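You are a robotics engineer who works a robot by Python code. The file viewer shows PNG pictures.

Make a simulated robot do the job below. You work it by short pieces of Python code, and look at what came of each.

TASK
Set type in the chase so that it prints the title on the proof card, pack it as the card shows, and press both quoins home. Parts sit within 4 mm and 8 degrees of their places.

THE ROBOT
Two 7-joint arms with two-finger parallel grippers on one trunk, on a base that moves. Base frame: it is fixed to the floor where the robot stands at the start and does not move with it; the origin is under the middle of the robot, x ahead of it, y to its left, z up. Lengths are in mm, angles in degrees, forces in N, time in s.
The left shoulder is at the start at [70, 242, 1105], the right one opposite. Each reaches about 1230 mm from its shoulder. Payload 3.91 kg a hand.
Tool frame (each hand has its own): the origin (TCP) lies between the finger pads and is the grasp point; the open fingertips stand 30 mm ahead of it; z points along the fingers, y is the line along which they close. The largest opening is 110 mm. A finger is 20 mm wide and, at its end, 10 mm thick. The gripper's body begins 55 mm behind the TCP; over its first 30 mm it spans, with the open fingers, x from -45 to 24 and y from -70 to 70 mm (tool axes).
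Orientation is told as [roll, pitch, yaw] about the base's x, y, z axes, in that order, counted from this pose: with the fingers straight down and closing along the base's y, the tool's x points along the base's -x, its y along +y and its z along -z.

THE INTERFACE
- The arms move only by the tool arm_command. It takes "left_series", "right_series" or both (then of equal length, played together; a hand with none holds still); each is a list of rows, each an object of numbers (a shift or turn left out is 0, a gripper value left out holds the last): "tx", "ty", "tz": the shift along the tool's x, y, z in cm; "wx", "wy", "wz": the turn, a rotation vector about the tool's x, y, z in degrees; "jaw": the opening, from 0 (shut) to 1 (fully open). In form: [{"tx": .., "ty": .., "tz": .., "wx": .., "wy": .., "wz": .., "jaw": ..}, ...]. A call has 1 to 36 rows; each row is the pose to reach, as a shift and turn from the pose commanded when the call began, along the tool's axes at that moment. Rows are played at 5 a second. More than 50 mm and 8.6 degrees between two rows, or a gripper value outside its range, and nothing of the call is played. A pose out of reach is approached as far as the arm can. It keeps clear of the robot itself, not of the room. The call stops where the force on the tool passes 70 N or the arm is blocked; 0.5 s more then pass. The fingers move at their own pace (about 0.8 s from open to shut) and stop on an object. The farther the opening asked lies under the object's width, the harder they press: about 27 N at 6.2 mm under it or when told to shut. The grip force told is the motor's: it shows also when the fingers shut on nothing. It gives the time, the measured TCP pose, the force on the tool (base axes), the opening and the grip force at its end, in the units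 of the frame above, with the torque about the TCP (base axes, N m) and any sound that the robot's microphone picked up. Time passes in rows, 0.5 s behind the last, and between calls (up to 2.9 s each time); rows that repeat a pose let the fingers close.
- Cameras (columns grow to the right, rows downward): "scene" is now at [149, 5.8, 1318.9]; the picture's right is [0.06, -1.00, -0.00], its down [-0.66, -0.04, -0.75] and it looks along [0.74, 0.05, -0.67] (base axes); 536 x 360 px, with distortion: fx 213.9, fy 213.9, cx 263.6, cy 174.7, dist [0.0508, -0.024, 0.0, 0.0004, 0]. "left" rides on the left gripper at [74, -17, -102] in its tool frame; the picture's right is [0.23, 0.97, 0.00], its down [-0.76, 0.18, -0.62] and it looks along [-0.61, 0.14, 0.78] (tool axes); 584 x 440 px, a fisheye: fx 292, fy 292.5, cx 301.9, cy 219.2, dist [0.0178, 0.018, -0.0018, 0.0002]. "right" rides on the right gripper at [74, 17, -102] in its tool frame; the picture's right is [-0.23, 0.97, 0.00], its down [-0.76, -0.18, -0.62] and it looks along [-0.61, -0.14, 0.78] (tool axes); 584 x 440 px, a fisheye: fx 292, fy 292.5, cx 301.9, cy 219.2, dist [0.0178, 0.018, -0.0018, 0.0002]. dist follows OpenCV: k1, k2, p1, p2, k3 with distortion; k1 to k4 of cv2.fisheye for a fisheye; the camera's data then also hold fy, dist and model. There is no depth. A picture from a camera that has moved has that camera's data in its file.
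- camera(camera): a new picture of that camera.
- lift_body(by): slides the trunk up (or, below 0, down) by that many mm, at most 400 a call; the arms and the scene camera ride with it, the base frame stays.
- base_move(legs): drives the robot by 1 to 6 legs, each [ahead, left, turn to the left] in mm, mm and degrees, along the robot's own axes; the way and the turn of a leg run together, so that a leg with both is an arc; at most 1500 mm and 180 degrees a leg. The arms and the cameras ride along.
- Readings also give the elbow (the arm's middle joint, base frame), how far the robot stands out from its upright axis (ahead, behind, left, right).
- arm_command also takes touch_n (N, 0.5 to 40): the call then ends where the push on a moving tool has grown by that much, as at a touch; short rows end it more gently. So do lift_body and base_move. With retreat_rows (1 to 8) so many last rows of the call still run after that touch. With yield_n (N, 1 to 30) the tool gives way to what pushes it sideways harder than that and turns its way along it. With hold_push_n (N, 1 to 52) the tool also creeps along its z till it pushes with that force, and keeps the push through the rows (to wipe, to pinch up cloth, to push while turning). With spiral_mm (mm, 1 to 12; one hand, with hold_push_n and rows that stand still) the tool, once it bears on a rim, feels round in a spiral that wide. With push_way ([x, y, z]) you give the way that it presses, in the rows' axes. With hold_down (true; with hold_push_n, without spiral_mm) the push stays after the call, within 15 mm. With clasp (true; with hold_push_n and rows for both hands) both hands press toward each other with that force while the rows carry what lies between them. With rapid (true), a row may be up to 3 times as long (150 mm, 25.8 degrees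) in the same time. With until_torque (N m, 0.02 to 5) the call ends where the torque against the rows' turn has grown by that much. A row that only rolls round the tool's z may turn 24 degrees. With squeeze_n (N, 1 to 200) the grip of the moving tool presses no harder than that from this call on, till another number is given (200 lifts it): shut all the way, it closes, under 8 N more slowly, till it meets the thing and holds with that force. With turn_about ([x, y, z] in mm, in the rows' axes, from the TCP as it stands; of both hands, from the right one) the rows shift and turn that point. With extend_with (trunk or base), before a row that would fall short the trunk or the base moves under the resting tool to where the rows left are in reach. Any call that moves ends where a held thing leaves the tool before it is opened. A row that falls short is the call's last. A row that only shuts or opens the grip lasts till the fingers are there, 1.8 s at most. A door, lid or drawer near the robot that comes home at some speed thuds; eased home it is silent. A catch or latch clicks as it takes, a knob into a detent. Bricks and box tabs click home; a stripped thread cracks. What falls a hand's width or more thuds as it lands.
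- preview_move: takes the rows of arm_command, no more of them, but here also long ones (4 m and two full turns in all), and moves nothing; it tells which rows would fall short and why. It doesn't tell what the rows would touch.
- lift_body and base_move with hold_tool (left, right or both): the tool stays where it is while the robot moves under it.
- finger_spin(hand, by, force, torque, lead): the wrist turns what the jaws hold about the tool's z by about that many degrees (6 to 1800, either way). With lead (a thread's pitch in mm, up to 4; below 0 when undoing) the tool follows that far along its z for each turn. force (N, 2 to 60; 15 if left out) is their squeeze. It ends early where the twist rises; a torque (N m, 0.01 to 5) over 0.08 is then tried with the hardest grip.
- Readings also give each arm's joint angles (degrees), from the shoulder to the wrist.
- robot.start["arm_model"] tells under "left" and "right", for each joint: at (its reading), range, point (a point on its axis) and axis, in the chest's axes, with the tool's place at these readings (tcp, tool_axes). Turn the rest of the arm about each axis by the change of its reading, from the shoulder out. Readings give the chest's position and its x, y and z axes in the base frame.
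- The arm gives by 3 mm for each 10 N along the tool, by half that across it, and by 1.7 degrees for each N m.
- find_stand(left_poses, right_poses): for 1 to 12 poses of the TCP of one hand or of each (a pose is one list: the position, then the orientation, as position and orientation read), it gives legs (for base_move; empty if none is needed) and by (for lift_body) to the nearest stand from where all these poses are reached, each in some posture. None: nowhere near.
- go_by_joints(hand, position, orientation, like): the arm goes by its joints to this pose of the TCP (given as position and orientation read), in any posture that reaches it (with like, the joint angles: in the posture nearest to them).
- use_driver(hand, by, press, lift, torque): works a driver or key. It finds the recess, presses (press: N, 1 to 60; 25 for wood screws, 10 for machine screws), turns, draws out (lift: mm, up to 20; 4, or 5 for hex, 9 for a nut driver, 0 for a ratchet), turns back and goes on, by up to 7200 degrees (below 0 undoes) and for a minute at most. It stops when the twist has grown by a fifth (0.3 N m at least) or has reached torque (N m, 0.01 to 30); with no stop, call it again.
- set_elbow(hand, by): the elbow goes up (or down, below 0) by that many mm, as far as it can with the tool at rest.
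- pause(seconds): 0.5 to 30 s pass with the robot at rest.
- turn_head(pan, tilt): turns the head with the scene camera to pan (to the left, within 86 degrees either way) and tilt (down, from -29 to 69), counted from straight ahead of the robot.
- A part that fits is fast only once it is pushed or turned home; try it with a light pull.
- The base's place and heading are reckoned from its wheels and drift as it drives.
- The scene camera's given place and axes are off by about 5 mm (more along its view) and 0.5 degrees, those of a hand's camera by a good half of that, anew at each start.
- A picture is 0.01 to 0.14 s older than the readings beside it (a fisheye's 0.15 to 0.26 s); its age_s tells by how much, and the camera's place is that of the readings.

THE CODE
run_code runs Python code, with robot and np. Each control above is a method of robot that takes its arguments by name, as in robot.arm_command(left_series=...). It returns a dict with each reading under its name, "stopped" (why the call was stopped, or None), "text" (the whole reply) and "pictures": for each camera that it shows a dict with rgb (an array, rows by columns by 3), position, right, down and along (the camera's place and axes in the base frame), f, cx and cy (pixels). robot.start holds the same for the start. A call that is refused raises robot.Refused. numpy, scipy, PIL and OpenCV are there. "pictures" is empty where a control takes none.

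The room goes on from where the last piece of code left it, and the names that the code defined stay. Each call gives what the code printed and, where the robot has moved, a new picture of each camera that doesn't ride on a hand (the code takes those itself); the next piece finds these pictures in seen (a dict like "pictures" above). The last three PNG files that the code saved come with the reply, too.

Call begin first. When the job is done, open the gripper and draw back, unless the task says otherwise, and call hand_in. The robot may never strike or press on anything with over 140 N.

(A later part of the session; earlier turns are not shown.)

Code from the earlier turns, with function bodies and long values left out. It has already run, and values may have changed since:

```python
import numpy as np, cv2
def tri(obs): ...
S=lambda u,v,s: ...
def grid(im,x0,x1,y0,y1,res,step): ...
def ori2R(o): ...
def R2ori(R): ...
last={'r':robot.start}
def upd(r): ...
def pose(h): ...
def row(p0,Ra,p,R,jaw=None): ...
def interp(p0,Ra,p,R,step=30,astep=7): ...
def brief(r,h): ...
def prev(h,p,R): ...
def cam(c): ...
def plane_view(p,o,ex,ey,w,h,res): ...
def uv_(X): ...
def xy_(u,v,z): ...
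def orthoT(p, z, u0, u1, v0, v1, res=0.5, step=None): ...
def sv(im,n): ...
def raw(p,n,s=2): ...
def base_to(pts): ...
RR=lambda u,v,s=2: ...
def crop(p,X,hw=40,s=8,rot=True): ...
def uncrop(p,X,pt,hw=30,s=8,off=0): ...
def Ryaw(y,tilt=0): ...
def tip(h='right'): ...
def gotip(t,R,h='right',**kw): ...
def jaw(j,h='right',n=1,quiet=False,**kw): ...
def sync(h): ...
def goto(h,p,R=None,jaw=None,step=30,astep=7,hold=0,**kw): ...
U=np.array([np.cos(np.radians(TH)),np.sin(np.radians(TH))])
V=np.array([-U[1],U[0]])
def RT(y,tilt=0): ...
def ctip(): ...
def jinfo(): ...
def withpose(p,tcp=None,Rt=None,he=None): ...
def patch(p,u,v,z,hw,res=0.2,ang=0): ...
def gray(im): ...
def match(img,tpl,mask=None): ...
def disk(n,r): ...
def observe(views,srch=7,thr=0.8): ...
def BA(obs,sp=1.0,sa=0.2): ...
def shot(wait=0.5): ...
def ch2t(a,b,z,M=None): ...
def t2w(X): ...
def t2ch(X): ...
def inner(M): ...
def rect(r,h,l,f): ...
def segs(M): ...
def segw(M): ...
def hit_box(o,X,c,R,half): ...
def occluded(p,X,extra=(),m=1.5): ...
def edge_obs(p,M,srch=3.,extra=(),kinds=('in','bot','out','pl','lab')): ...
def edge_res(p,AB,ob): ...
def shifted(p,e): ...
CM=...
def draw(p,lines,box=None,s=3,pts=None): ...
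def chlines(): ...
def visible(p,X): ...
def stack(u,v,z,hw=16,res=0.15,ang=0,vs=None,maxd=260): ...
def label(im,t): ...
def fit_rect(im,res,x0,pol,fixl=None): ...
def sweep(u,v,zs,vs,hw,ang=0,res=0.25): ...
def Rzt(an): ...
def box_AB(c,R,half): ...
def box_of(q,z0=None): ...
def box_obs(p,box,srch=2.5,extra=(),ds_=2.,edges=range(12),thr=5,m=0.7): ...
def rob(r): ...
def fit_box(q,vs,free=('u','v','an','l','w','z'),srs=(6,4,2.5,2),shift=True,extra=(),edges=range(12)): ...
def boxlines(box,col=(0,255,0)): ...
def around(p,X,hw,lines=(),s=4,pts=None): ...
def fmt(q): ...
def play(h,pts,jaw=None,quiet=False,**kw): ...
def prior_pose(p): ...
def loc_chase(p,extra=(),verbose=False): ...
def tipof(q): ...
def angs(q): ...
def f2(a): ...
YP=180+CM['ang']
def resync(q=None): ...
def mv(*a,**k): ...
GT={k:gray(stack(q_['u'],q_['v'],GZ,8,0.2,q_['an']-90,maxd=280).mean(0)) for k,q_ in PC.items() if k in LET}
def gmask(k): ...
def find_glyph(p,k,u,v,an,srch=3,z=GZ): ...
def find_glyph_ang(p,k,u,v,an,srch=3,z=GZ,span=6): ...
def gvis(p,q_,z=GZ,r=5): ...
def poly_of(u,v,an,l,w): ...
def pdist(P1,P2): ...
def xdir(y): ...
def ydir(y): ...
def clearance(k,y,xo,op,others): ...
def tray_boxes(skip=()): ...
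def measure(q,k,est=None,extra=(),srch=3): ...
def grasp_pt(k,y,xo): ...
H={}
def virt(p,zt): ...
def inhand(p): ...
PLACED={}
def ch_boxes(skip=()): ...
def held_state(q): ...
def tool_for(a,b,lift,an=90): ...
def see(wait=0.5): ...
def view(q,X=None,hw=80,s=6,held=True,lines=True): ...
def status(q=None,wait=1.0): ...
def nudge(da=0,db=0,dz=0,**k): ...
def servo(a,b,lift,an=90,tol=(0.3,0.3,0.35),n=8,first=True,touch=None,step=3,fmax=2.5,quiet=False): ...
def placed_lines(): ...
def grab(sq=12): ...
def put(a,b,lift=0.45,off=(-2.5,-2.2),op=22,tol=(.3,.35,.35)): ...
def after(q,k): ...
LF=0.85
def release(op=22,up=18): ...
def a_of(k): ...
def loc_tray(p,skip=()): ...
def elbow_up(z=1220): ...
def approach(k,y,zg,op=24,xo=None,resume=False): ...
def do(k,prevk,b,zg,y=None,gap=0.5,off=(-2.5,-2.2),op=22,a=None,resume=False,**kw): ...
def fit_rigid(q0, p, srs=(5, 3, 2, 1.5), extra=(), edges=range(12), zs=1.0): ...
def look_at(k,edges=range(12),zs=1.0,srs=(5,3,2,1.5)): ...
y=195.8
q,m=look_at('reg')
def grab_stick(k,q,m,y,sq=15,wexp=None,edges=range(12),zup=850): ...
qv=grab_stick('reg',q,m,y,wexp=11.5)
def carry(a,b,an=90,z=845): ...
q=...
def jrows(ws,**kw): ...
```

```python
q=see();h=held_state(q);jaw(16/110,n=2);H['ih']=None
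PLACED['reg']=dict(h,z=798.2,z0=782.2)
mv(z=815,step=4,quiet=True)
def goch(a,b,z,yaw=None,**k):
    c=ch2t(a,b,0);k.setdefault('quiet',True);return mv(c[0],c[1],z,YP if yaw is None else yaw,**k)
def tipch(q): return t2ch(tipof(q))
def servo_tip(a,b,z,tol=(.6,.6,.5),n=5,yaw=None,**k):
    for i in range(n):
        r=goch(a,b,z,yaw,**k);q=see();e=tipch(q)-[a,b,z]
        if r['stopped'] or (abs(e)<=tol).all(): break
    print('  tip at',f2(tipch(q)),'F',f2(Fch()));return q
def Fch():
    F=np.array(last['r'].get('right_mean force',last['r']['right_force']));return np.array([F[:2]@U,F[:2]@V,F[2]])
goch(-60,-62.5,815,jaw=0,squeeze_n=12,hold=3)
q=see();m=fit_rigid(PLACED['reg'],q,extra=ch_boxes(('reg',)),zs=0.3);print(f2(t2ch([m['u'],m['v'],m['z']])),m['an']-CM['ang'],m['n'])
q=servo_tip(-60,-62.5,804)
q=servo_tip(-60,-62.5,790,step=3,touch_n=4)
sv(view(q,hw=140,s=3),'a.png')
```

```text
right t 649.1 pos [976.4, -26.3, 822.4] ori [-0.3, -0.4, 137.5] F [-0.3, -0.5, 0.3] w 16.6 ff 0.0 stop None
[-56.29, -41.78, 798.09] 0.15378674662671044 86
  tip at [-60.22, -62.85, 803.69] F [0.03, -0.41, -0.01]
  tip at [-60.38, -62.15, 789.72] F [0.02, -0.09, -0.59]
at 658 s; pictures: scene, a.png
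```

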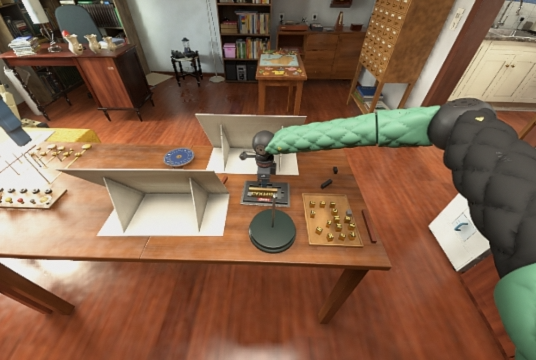

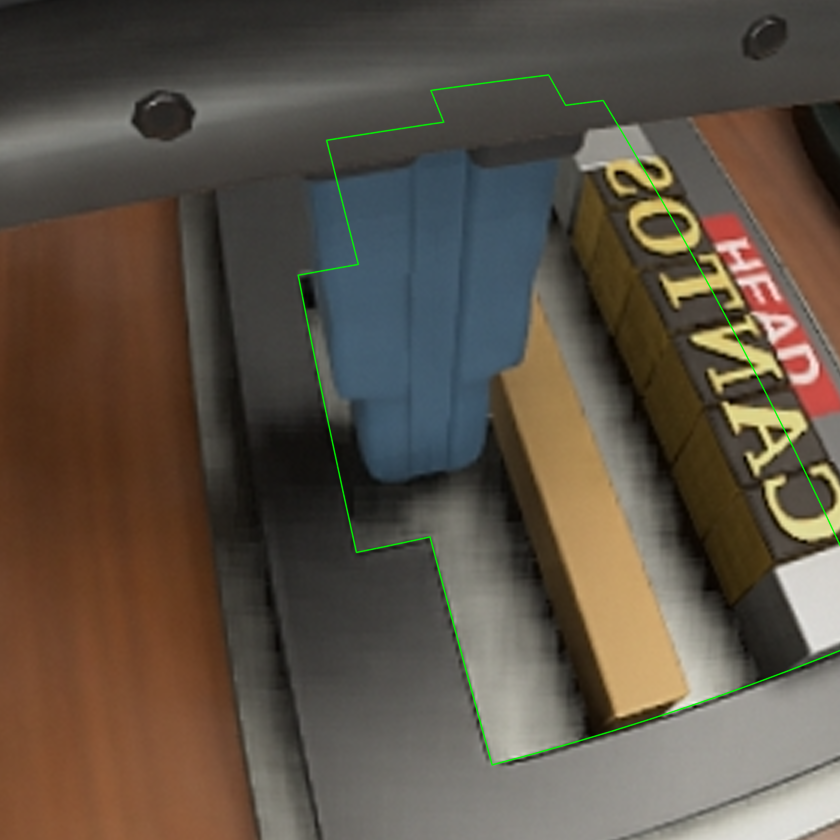

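```python
goch(-59,-45,789,step=2,touch_n=3);q=status();sv(view(q,hw=140,s=3),'a.png')
for i in range(10):
    nudge(db=0.8);q=status()
    if Fch()[1]<-2.5: break
sv(view(q,hw=140,s=3),'b.png')
```

```text
tip [-58.98, -45.34, 789.34] F [-0.14, -0.12, -0.1]
tip [-59.21, -45.3, 789.82] F [0.03, -0.16, -0.01]
tip [-59.4, -44.2, 789.32] F [0.01, -0.03, -0.08]
tip [-58.6, -43.06, 789.79] F [-0.11, -0.09, -0.13]
tip [-59.22, -42.1, 789.65] F [0.08, 0.15, 0.17]
tip [-58.33, -41.94, 790.23] F [-0.13, -0.3, 0.04]
tip [-59.65, -40.91, 789.78] F [0.06, 0.04, -0.3]
tip [-59.24, -40.1, 790.05] F [-0.0, 0.16, -0.02]
tip [-59.32, -40.02, 789.68] F [0.19, 0.16, 0.27]
tip [-59.55, -39.3, 790.18] F [0.31, -1.52, -0.25]
tip [-59.13, -38.94, 790.1] F [-0.92, -5.98, 0.46]
at 677 s; pictures: scene, a.png, b.png
```

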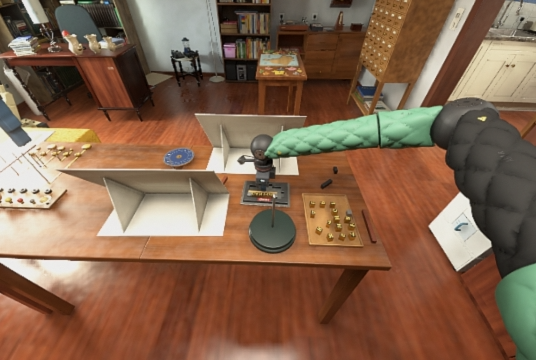

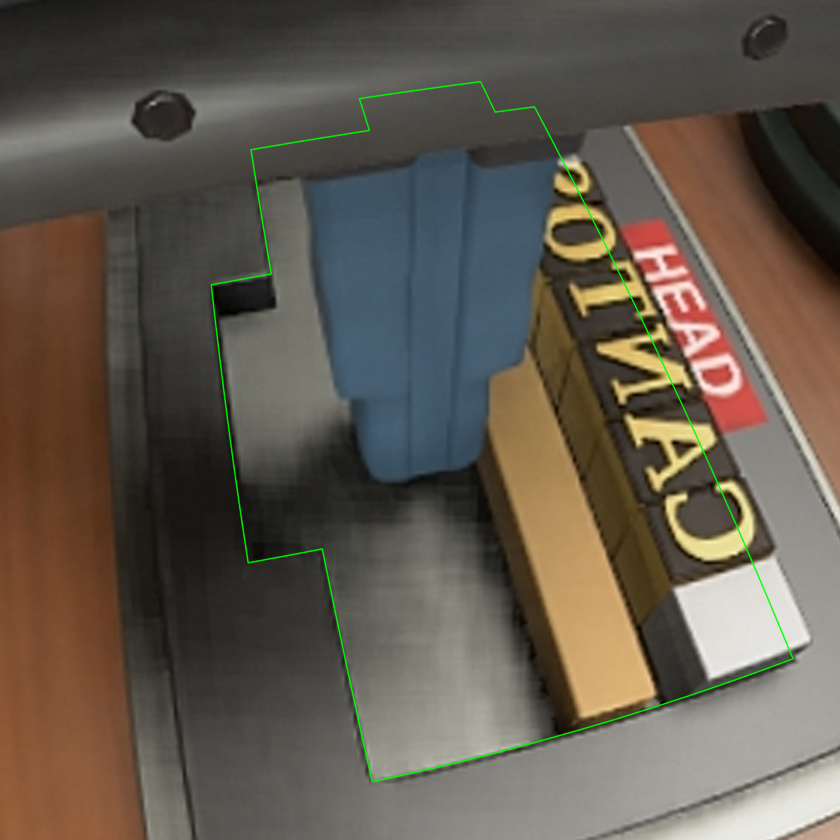

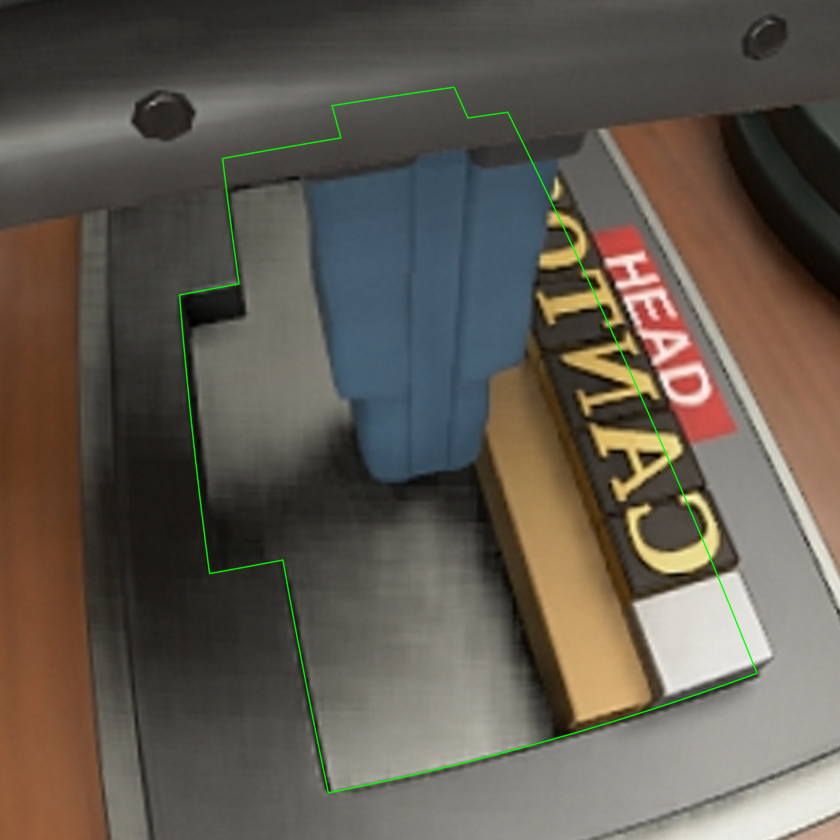

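```python
nudge(db=-3);mv(z=808,step=5,quiet=True)
q=servo_tip(-60,-33,807)
mv(z=797,step=1,touch_n=2,quiet=True);status();nudge(dz=-0.4);status()
mv(z=835,step=8,quiet=True)
goch(-60,-30,850,jaw=0.9);q=see()
PLACED['reg'].update(dict(zip('uv',ch2t(-56.6,-24,0)[:2])),an=CM['ang'])
def orthoC(q,z,res=0.15):
    c=ch2t(-66,-33,0);im=patch(q,c[0],c[1],z,85,res,CM['ang']);n=im.shape[0]//2;k=int(55/res);return im[n-k:n+k].copy()
def survey(qs,verbose=True):
    for k,m in PLACED.items():
        if k in GT:
            o=[find_glyph(q,k,m['u'],m['v'],90+CM['ang'],4,805.15) for q in qs if gvis(q,m,805.15,6)];o=np.array([x for x in o if x[2]>0.75])
            if len(o): m.update(u=float(np.median(o[:,0])),v=float(np.median(o[:,1])),an=90+CM['ang'],z=803.15)
            if verbose: print(k,f2(t2ch([m['u'],m['v'],0])[:2]),len(o),f2(o[:,2]) if len(o) else '')
survey([q]);sv(orthoC(q,803),'a.png')
```

```text
tip at [-59.84, -33.32, 806.82] F [-0.56, -0.06, -0.18]
r t683 tip [399.3 321.7 801.1] yaw137.4 err [-0.2 -0.1  0. ] [-0.1  0.1  0. ] F [0.4, -0.1, 2.3] w 0.0 ff 21.5 STOP stopped in row 7 (right hand): the force on the tool changed by as much as was asked; the 
tip [-60.33, -33.55, 801.81] F [0.47, -0.4, 1.57]
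tip [-60.37, -33.55, 801.81] F [0.34, -0.56, 1.51]
C [-21.53, -8.98] 1 [0.96]
A3 [-35.48, -8.89] 1 [0.95]
N [-50.94, -9.05] 1 [0.96]
T [-65.69, -8.86] 1 [0.96]
O [-80.56, -9.09] 1 [0.98]
S2 [-94.14, -8.88] 1 [0.75]
at 688 s; pictures: scene, a.png
```

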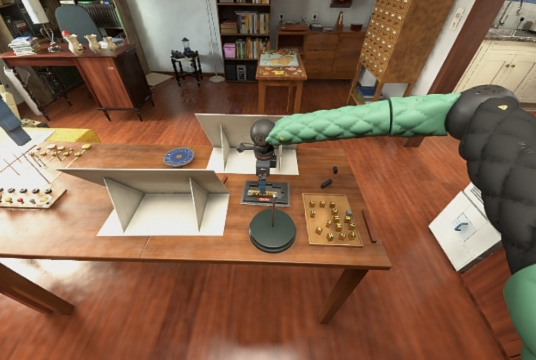

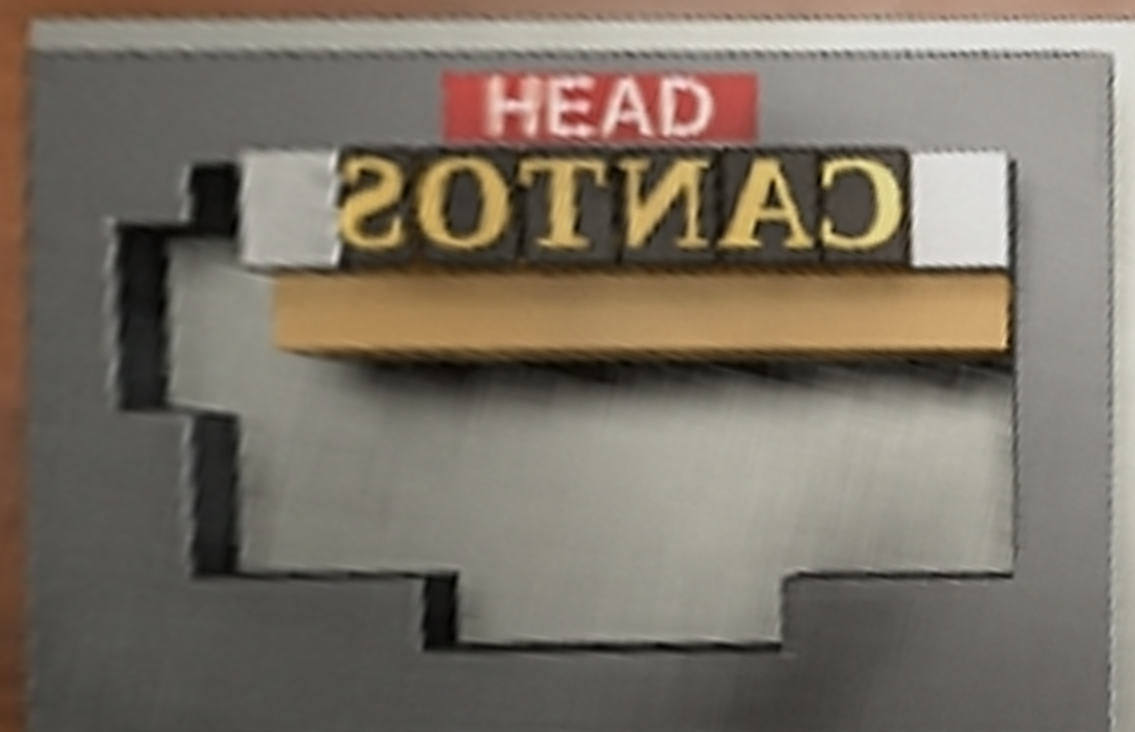

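```python
def put(a,b,off=(-2.5,-2.2),op=22,tol=(.3,.35,.35),tipmin=797.6):
    H['ih']['an']=90.;H['ih']['v']=float(np.clip(H['ih']['v'],-0.15,0.15))
    lf=max(LF+0.45,tipmin-H['zt'])
    carry(a+off[0],b+off[1])
    mv(z=H['zt']+lf+30,step=10,quiet=True);see()
    q,ok=servo(a+off[0],b+off[1],LF+23,tol=(1,1,1.2),touch=4,step=5,quiet=True)
    if not ok: sv(view(q),'a.png');raise RuntimeError('servo 0')
    q,ok=servo(a+off[0],b+off[1],LF+12,tol=(1,1,1.2),touch=4,step=4,quiet=True)
    if not ok: sv(view(q),'a.png');raise RuntimeError('servo 1')
    q,ok=servo(a+off[0]*.6,b+off[1]*.5,lf+1.8,tol=(1,1,1.0),touch=4,step=4,quiet=True)
    if not ok: sv(view(q),'a.png');raise RuntimeError('servo 2')
    for att in range(3):
        q,ok=servo(a,b,lf,tol=tol,n=8,quiet=True)
        if ok: break
        nudge(-0.7,-0.5*np.sign(-off[1]),1.0)
    m,_=inhand(q);print('  in hand now',f2([m['u'],m['v'],m['an'],m['s']]))
    H['lastq']=q;H['lastview']=view(q,hw=60,s=5)
    if not ok: sv(view(q),'a.png');raise RuntimeError('servo 3')
    return release(op)
R2=dict(op=21.2,tipmin=802.6,tol=(.3,.4,.4))
ims=[do('D',None,-40.2,800.6,gap=0.5,**R2)]
ims.append(do('A1','D',-40.2,800.6,**R2))
sv(np.vstack(ims),'a.png');jinfo()
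```

```text
D 0 tip err [-0.62, 1.63, 24.73] n 3 res 0.06 {} piece d 0.10 da 0.1 s 0.91
  D 4 tip err [0.19, 0.31, 0.43] n 3 res 0.11 {} piece d 0.18 da -0.3 s 0.88
  grip 17.6 10.6 F [-0.36, -0.32, 0.49] zt 800.77 x expected 4.01
  in hand {'u': 4.13, 'v': -0.15, 'an': 90.56, 'w': 14.0, 'l': 18.0, 'z': 802.4, 's': 0.78} w 17.6
  target a -7.50
  servo 0 [-0.5, -0.33, -0.38] ang -0.38 F [0.06, 0.45, -0.45] n 156 res 0.18 w 17.6
  servo 0 [-0.05, 0.61, 0.58] ang 0.31 F [0.23, -0.01, -0.61] n 148 res 0.17 w 17.6
  servo 1 [0.4, 0.81, 0.29] ang 0.13 F [0.04, 0.3, -0.65] n 130 res 0.15 w 17.6
  servo 1 [-0.16, -0.14, -0.18] ang -0.28 F [-0.07, 0.33, -0.58] n 125 res 0.15 w 17.6
  in hand now [4.0, -0.27, 93.0, 0.85]
  released D w 20.8 F [0.01, 0.06, 0.05] set at [-7.63, -40.36, 1.67] seen at [-7.31, -40.25] ang 2.3 s 0.94
  A1 0 tip err [-1.56, -0.24, 22.57] n 9 res 0.06 {} piece d 0.06 da -0.2 s 0.98
  A1 3 tip err [-0.22, -0.41, 0.02] n 9 res 0.06 {} piece d 0.11 da -0.4 s 0.96
  grip 17.4 10.2 F [0.49, -0.41, -0.06] zt 800.58 x expected 3.32
  in hand {'u': 3.92, 'v': -0.23, 'an': 89.21, 'w': 15.0, 'l': 18.0, 'z': 802.4, 's': 0.93} w 17.4
  target a -22.31
  servo 0 [-0.09, 0.49, 0.6] ang -0.09 F [-0.0, -0.06, -0.6] n 159 res 0.13 w 17.4
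  servo 0 [0.05, -0.05, -1.03] ang 0.40 F [0.12, -0.63, -0.4] n 166 res 0.19 w 17.4
  servo 1 [-0.08, -0.05, -0.06] ang -0.09 F [0.13, -0.13, -0.46] n 153 res 0.15 w 17.4
  servo 2 [0.06, 0.22, -0.25] ang -0.09 F [0.14, -0.28, -0.92] n 154 res 0.13 w 17.4
  in hand now [3.93, -0.25, 89.76, 0.88]
  released A1 w 20.7 F [-0.17, -0.04, -0.16] set at [-22.28, -40.0, 1.78] seen at [-22.25, -40.09] ang 0.6 s 0.96
joints [90.1, 22.5, -107.3, 97.9, -92.9, 72.6, -10.6] elbow [ -29.   461.6 1208.5] chest z 1217.6
at 753 s; pictures: scene, a.png
```

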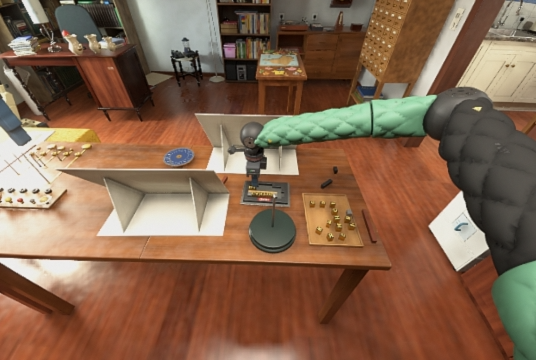

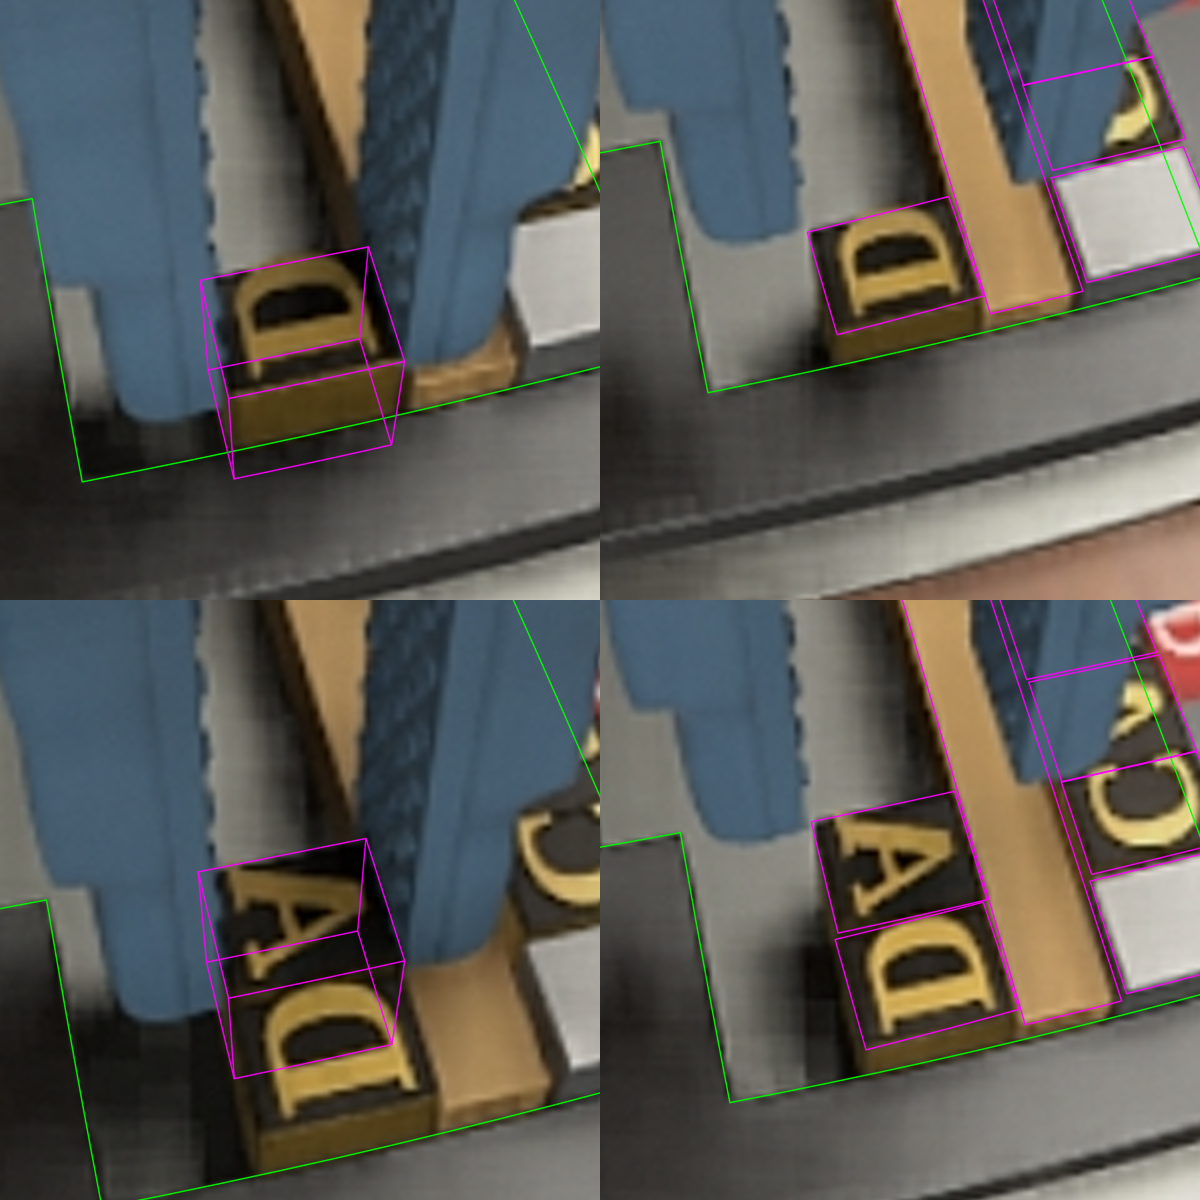

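```python
ims=[do('sp1','A1',-40.2,799.4,**R2)]
ims.append(do('S1','sp1',-40.2,800.6,**R2))
sv(np.vstack(ims),'a.png');jinfo()
mv(z=848,quiet=True);mv(230,340,848,jaw=24/110,step=40,quiet=True)
g=grasp_pt('E',331.6,4.1);mv(*g,848,290,step=40,quiet=True);jinfo()
print(mv(*g,800,331.6,preview=True))
```

```text
sp1 0 tip err [1.0, 2.5, 25.32] n 10 res 0.10 {} piece d 0.30 da -0.3 s 30.00
  sp1 6 tip err [0.54, 0.69, -0.75] n 10 res 0.11 {} piece d 0.26 da -0.2 s 29.00
  grip 17.3 10.7 F [-0.03, 0.02, 0.3] zt 798.81 x expected 2.60
  in hand {'u': 2.22, 'v': -0.36, 'an': 95.7, 'w': 15.0, 'l': 18.0, 'z': 800.4, 'n': 17.0, 's': 17.0} w 17.3
  target a -37.75
  servo 0 [-0.73, 0.04, -0.28] ang 0.41 F [-0.02, -0.4, -0.48] n 148 res 0.10 w 17.3
  servo 1 [0.69, -0.01, -0.19] ang -0.17 F [0.35, -0.03, -0.25] n 164 res 0.14 w 17.3
  servo 0 [-0.94, -0.0, 0.84] ang -0.17 F [-0.3, 0.29, -0.38] n 136 res 0.14 w 17.3
  servo 4 [-0.23, 0.32, -0.03] ang -0.38 F [-0.16, 0.37, -0.73] n 141 res 0.11 w 17.3
  in hand now [2.84, 0.35, 92.3, 18.0]
  released sp1 w 21.6 F [0.0, 0.07, -0.1] set at [-37.98, -39.92, 3.76] seen at [-37.69, -40.88] ang -1.6 s 14.00
  S1 0 tip err [-0.36, -0.84, 21.2] n 9 res 0.11 {} piece d 0.14 da -1.1 s 0.91
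  S1 6 tip err [0.02, -0.38, -0.49] n 9 res 0.10 {} piece d 0.23 da -2.5 s 0.79
  grip 17.1 10.5 F [0.2, 0.07, 0.53] zt 800.15 x expected 5.07
  in hand {'u': 5.44, 'v': 0.18, 'an': 448.54, 'w': 11.0, 'l': 18.0, 'z': 802.4, 's': 0.62} w 17.1
  target a -51.48
  servo 0 [-0.71, -0.9, 0.07] ang -0.21 F [-0.3, -0.03, -0.62] n 219 res 0.18 w 17.1
  servo 0 [-0.2, 0.01, -0.42] ang 0.30 F [-0.1, -0.21, -0.22] n 207 res 0.11 w 17.1
  servo 0 [0.3, -0.05, 0.27] ang -0.19 F [0.12, 0.21, -0.06] n 193 res 0.11 w 17.1
  servo 0 [-0.21, 0.4, 0.33] ang 0.38 F [0.32, -0.11, -0.11] n 197 res 0.12 w 17.1
  in hand now [5.0, 0.05, 90.79, 0.87]
  released S1 w 21.1 F [0.08, 0.14, 0.27] set at [-51.7, -39.75, 2.75] seen at [-51.98, -40.11] ang 1.0 s 0.92
joints [90.0, 25.7, -107.7, 99.6, -93.2, 72.2, -12.0] elbow [ -57.3  471.2 1210.8] chest z 1220.5
joints [98.3, 53.5, -118.7, 127.0, -100.0, 69.3, -123.7] elbow [-273.   618.8 1255.8] chest z 1221.6
every row is in reach
at 836 s; pictures: scene, a.png
```

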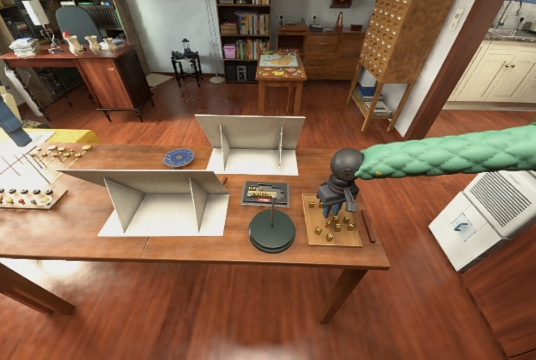

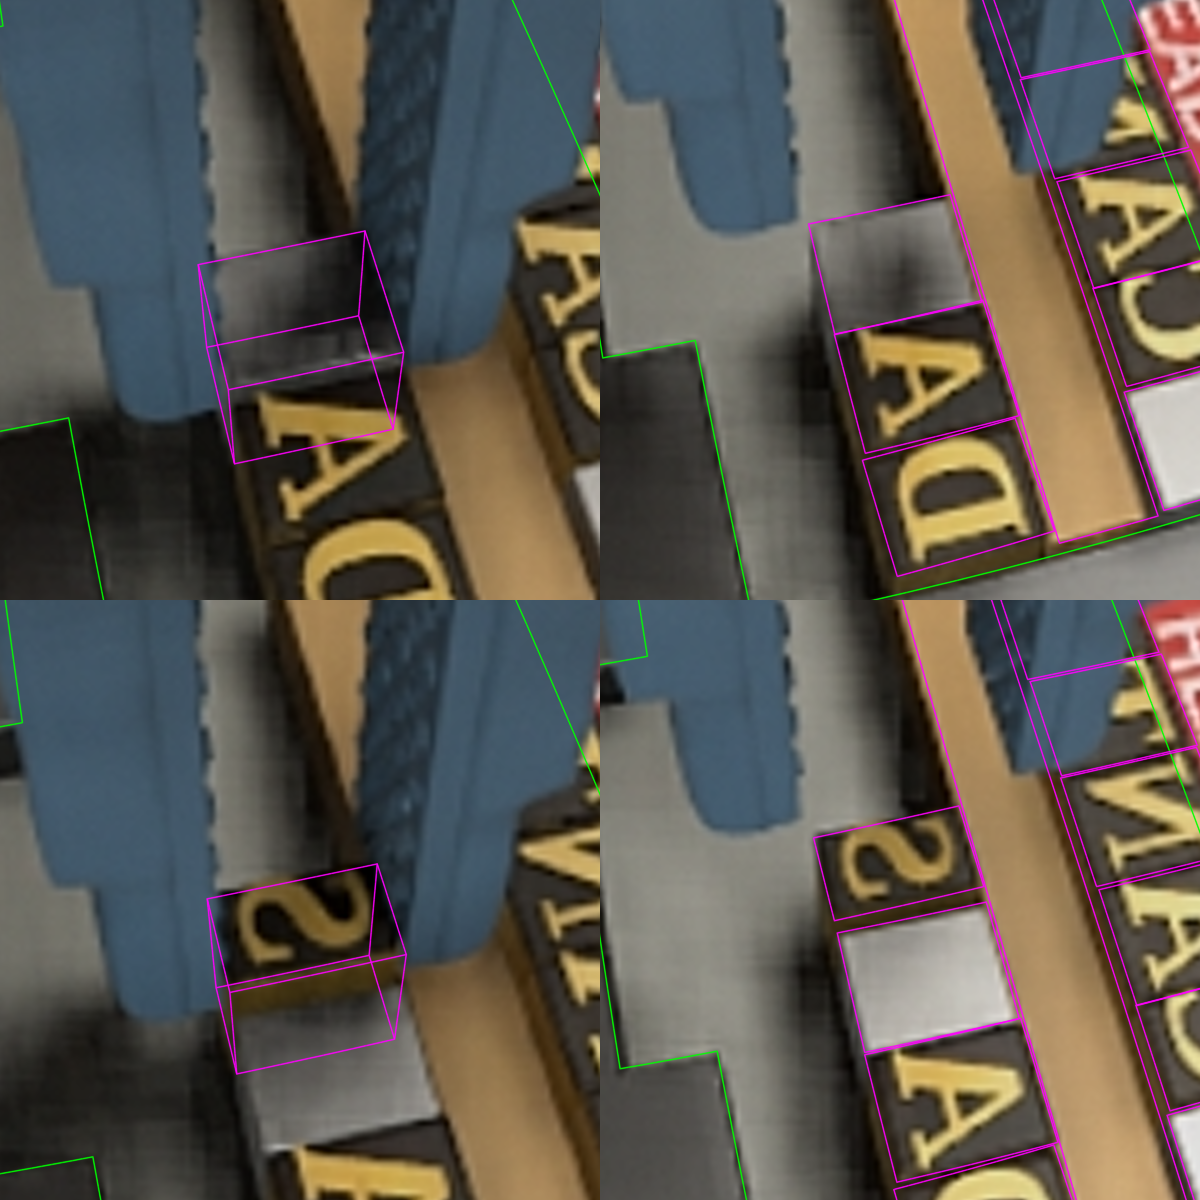

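```python
ims=[do('E','S1',-40.2,800.6,**R2)];jinfo()
ims.append(do('R2','E',-40.2,800.6,**R2))
sv(np.vstack(ims),'a.png');jinfo()
mv(z=848,quiet=True);mv(230,340,848,jaw=24/110,step=40,quiet=True)
g=grasp_pt('R1',12.9,3.1);mv(*g,848,60,step=40,quiet=True);jinfo()
print(mv(*g,800,12.9,preview=True))
```

```text
E 0 tip err [1.39, 1.11, 24.73] n 8 res 0.06 {} piece d 0.08 da -0.9 s 0.90
  E 4 tip err [0.13, 0.07, 0.41] n 8 res 0.08 {} piece d 0.18 da -1.1 s 0.80
  grip 17.1 9.9 F [0.02, -0.19, 0.22] zt 800.85 x expected 4.31
  in hand {'u': 4.8, 'v': 0.08, 'an': 86.32, 'w': 13.0, 'l': 18.0, 'z': 802.4, 's': 0.58} w 17.1
Traceback (most recent call last):
  File "code72", line 2, in <module>
    ims=[do('E','S1',-40.2,800.6,**R2)];jinfo()
         ~~^^^^^^^^^^^^^^^^^^^^^^^^^^^
  File "code61", line 26, in do
    if abs(m['u']-H['xe'])>1.2 or (k in GT and m['s']<0.6): sv(im,'a.png');raise RuntimeError('in-hand odd')
                                                                           ^^^^^^^^^^^^^^^^^^^^^^^^^^^^^^^^^
RuntimeError: in-hand odd
at 849 s; pictures: scene, a.png
```

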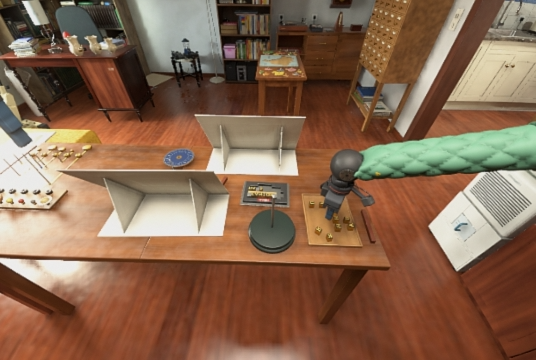

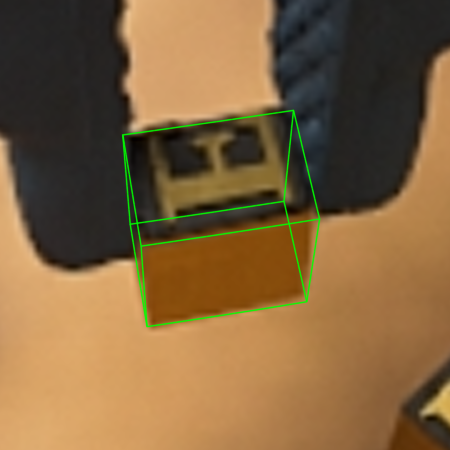

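```python
H['ih']['u']=4.45
q=put(a_of('S1')-5.5-0.5-6.5,-40.2,**R2);ims=[after(q,'E')]
ims.append(do('R2','E',-40.2,800.6,**R2))
sv(np.vstack(ims),'a.png');jinfo()
mv(z=848,quiet=True);mv(230,340,848,jaw=24/110,step=40,quiet=True)
g=grasp_pt('R1',12.9,3.1);mv(*g,848,60,step=40,quiet=True);jinfo()
print(mv(*g,800,12.9,preview=True))
```

```text
servo 1 [0.38, 0.05, -0.17] ang -0.40 F [-0.16, -0.34, -0.35] n 240 res 0.17 w 17.1
  servo 0 [0.04, -0.95, 0.37] ang 0.04 F [0.14, 0.11, -0.22] n 221 res 0.13 w 17.1
  servo 0 [-0.57, 0.97, -0.05] ang 0.04 F [0.19, -0.06, -0.54] n 209 res 0.15 w 17.1
  servo 0 [0.17, -0.09, 0.2] ang 0.11 F [-0.37, -0.07, -0.09] n 214 res 0.14 w 17.1
  in hand now [4.47, -0.01, 89.0, 0.92]
  released E w 21.0 F [0.23, -0.31, -0.04] set at [-64.21, -40.29, 1.93] seen at [-64.57, -40.17] ang -0.8 s 0.95
  R2 0 tip err [0.78, -0.97, 25.11] n 1 res 0.02 {} piece d 0.18 da -0.2 s 0.93
  R2 4 tip err [0.39, 0.09, -0.21] n 0 res 9.00 {} piece d 0.18 da -0.5 s 0.90
  grip 17.7 9.8 F [0.02, -0.01, -0.12] zt 801.41 x expected 2.46
  in hand {'u': 2.91, 'v': 0.04, 'an': 88.77, 'w': 15.0, 'l': 18.0, 'z': 802.4, 's': 0.79} w 17.4
  target a -79.07
  servo 1 [-0.17, -0.19, -0.59] ang 0.22 F [0.49, 0.13, -0.62] n 239 res 0.10 w 17.4
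  servo 0 [-0.36, -0.22, 0.75] ang -0.21 F [-0.0, -0.01, -0.16] n 230 res 0.10 w 17.4
  servo 0 [0.28, -0.0, 0.32] ang 0.29 F [0.13, -0.1, -0.51] n 204 res 0.10 w 17.4
  servo 3 [-0.01, 0.17, -0.18] ang -0.29 F [-0.1, 0.05, -0.65] n 208 res 0.12 w 17.4
  in hand now [2.78, 0.0, 89.74, 0.84]
  released R2 w 21.4 F [-0.25, 0.2, 0.23] set at [-79.03, -40.02, 1.17] seen at [-78.83, -40.21] ang 0.5 s 0.91
joints [90.8, 28.1, -108.4, 101.2, -93.1, 71.5, -12.9] elbow [ -79.   478.5 1212.6] chest z 1217.4
joints [89.5, 57.2, -110.2, 133.7, -105.6, 75.1, 110.9] elbow [-292.9  645.3 1203. ] chest z 1220.4
every row is in reach
at 909 s; pictures: scene, a.png
```

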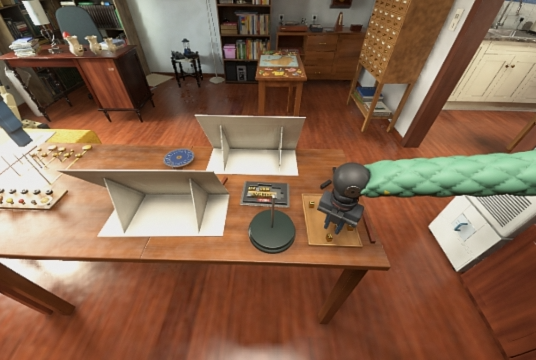

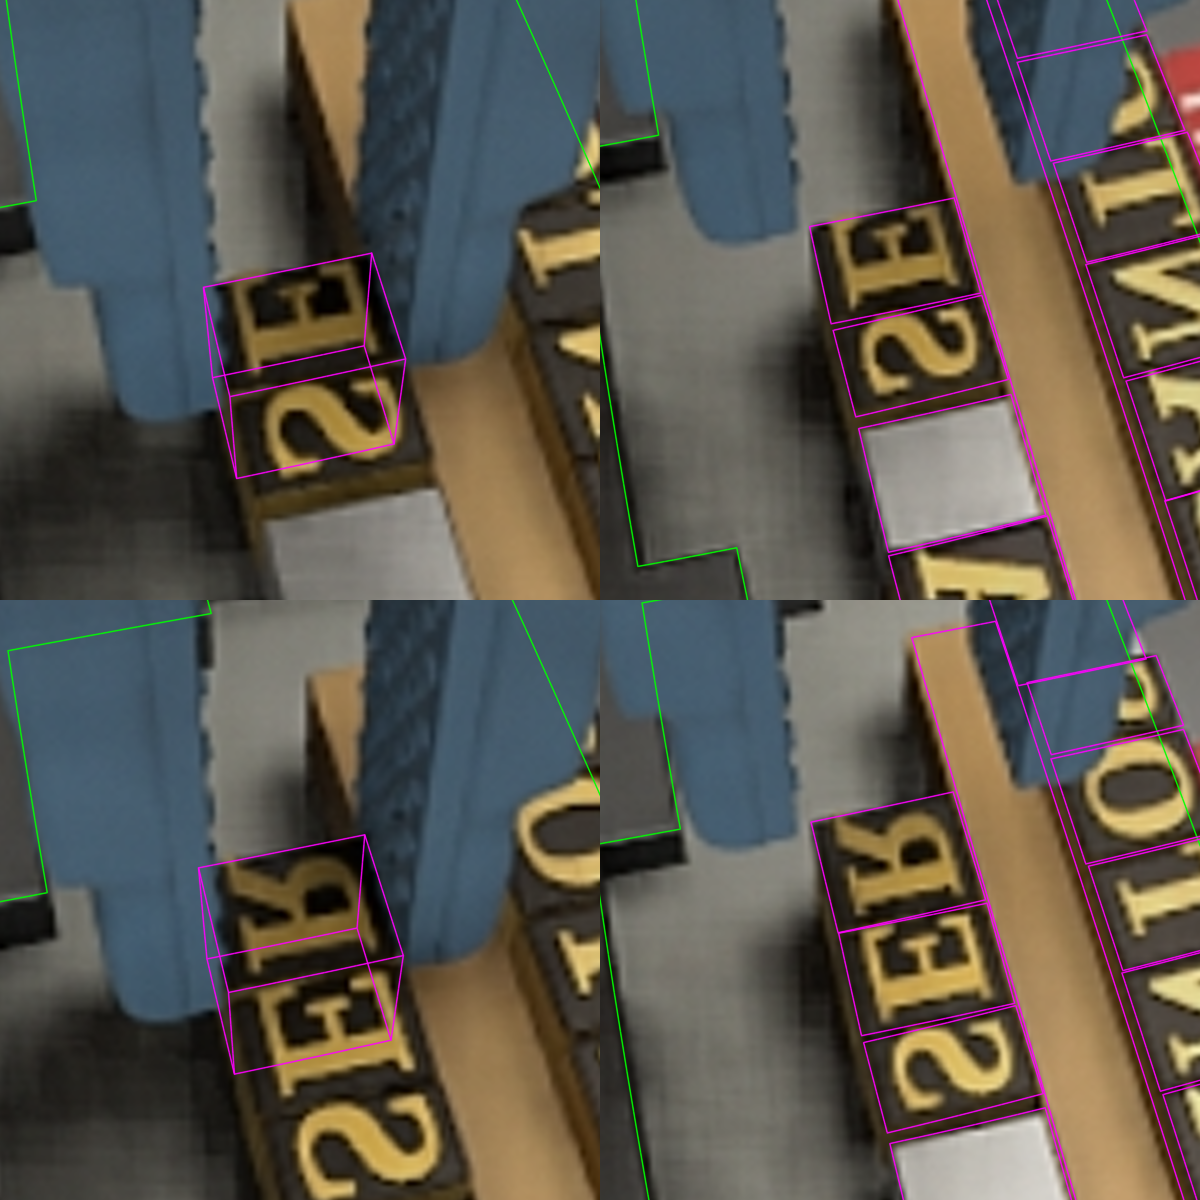

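```python
ims=[do('R1','R2',-40.2,800.6,**R2)];jinfo()
ims.append(do('A2','R1',-40.2,800.6,**R2))
sv(np.vstack(ims),'a.png');jinfo()
goch(-70,-30,850,jaw=0.9);q=see();survey([q]);sv(orthoC(q,803),'b.png')
```

```text
R1 0 tip err [-0.2, 1.27, 22.06] n 8 res 0.06 {} piece d 0.35 da -0.5 s 0.88
  R1 3 tip err [-0.14, -0.26, 0.45] n 8 res 0.07 {} piece d 0.34 da -0.9 s 0.76
  grip 17.5 9.9 F [-0.44, -0.2, 0.16] zt 800.90 x expected 3.54
  in hand {'u': 3.61, 'v': 0.12, 'an': 88.48, 'w': 15.0, 'l': 18.0, 'z': 802.4, 's': 0.63} w 17.5
  target a -94.33
  servo 0 [-0.17, -0.04, 1.14] ang 0.15 F [0.29, 0.31, -0.42] n 221 res 0.17 w 17.5
  servo 0 [0.12, -0.08, -0.46] ang 0.14 F [0.15, -0.42, -0.55] n 226 res 0.17 w 17.5
  servo 0 [0.08, 0.47, 0.05] ang -0.38 F [-0.03, -0.36, -0.82] n 213 res 0.09 w 17.5
  servo 3 [-0.02, -0.24, 0.14] ang -0.42 F [0.22, -0.21, -0.42] n 204 res 0.11 w 17.5
  in hand now [3.32, -0.04, 88.9, 0.79]
  released R1 w 21.0 F [0.14, -0.35, 0.15] set at [-94.34, -40.44, 1.85] seen at [-94.96, -40.38] ang -0.7 s 0.91
joints [89.7, 29.6, -108.0, 101.9, -94.8, 71.9, -12.5] elbow [ -89.1  481.7 1210.8] chest z 1225.1
  A2 0 tip err [-1.42, -1.98, 26.23] n 7 res 0.13 {} piece d 0.22 da -0.4 s 0.93
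  A2 3 tip err [-0.23, -0.02, -0.4] n 6 res 0.06 {} piece d 0.28 da -1.5 s 0.80
  grip 17.6 9.9 F [-0.03, -0.18, -0.22] zt 800.08 x expected 3.32
  in hand {'u': 3.71, 'v': -0.07, 'an': 87.84, 'w': 15.0, 'l': 18.0, 'z': 802.4, 's': 0.67} w 17.6
  target a -110.46
  servo 2 [0.06, 0.2, 0.32] ang 0.22 F [-0.51, -0.24, -0.54] n 203 res 0.09 w 17.6
  servo 0 [-0.38, -0.69, -0.35] ang 0.21 F [-0.02, 0.15, -0.32] n 216 res 0.10 w 17.6
  servo 0 [-0.42, 0.04, -0.33] ang -0.21 F [0.3, 0.15, -0.1] n 200 res 0.12 w 17.6
  servo 0 [-0.11, 0.19, 0.02] ang 0.23 F [-0.34, 0.08, -0.61] n 206 res 0.09 w 17.6
  in hand now [3.48, -0.15, 87.48, 0.84]
  released A2 w 21.5 F [-0.08, 0.13, 0.2] set at [-110.62, -40.05, 2.55] seen at [-111.01, -40.07] ang -1.1 s 0.94
joints [89.0, 31.1, -107.7, 102.3, -95.1, 72.3, -14.1] elbow [-102.9  489.6 1212.9] chest z 1230.0
C [-21.83, -8.96] 1 [0.96]
A3 [-35.66, -9.29] 1 [0.96]
N [-51.0, -9.38] 1 [0.97]
T [-65.5, -9.08] 1 [0.98]
O [-80.83, -9.16] 1 [0.97]
S2 [-94.34, -9.06] 1 [0.84]
D [-7.15, -40.4] 1 [0.98]
A1 [-22.24, -40.2] 1 [0.96]
S1 [-52.2, -40.2] 1 [0.96]
E [-64.42, -40.29] 1 [0.97]
R2 [-79.05, -40.31] 1 [0.97]
R1 [-95.31, -40.47] 1 [0.96]
A2 [-111.32, -40.13] 1 [0.95]
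at 978 s; pictures: scene, a.png, b.png
```

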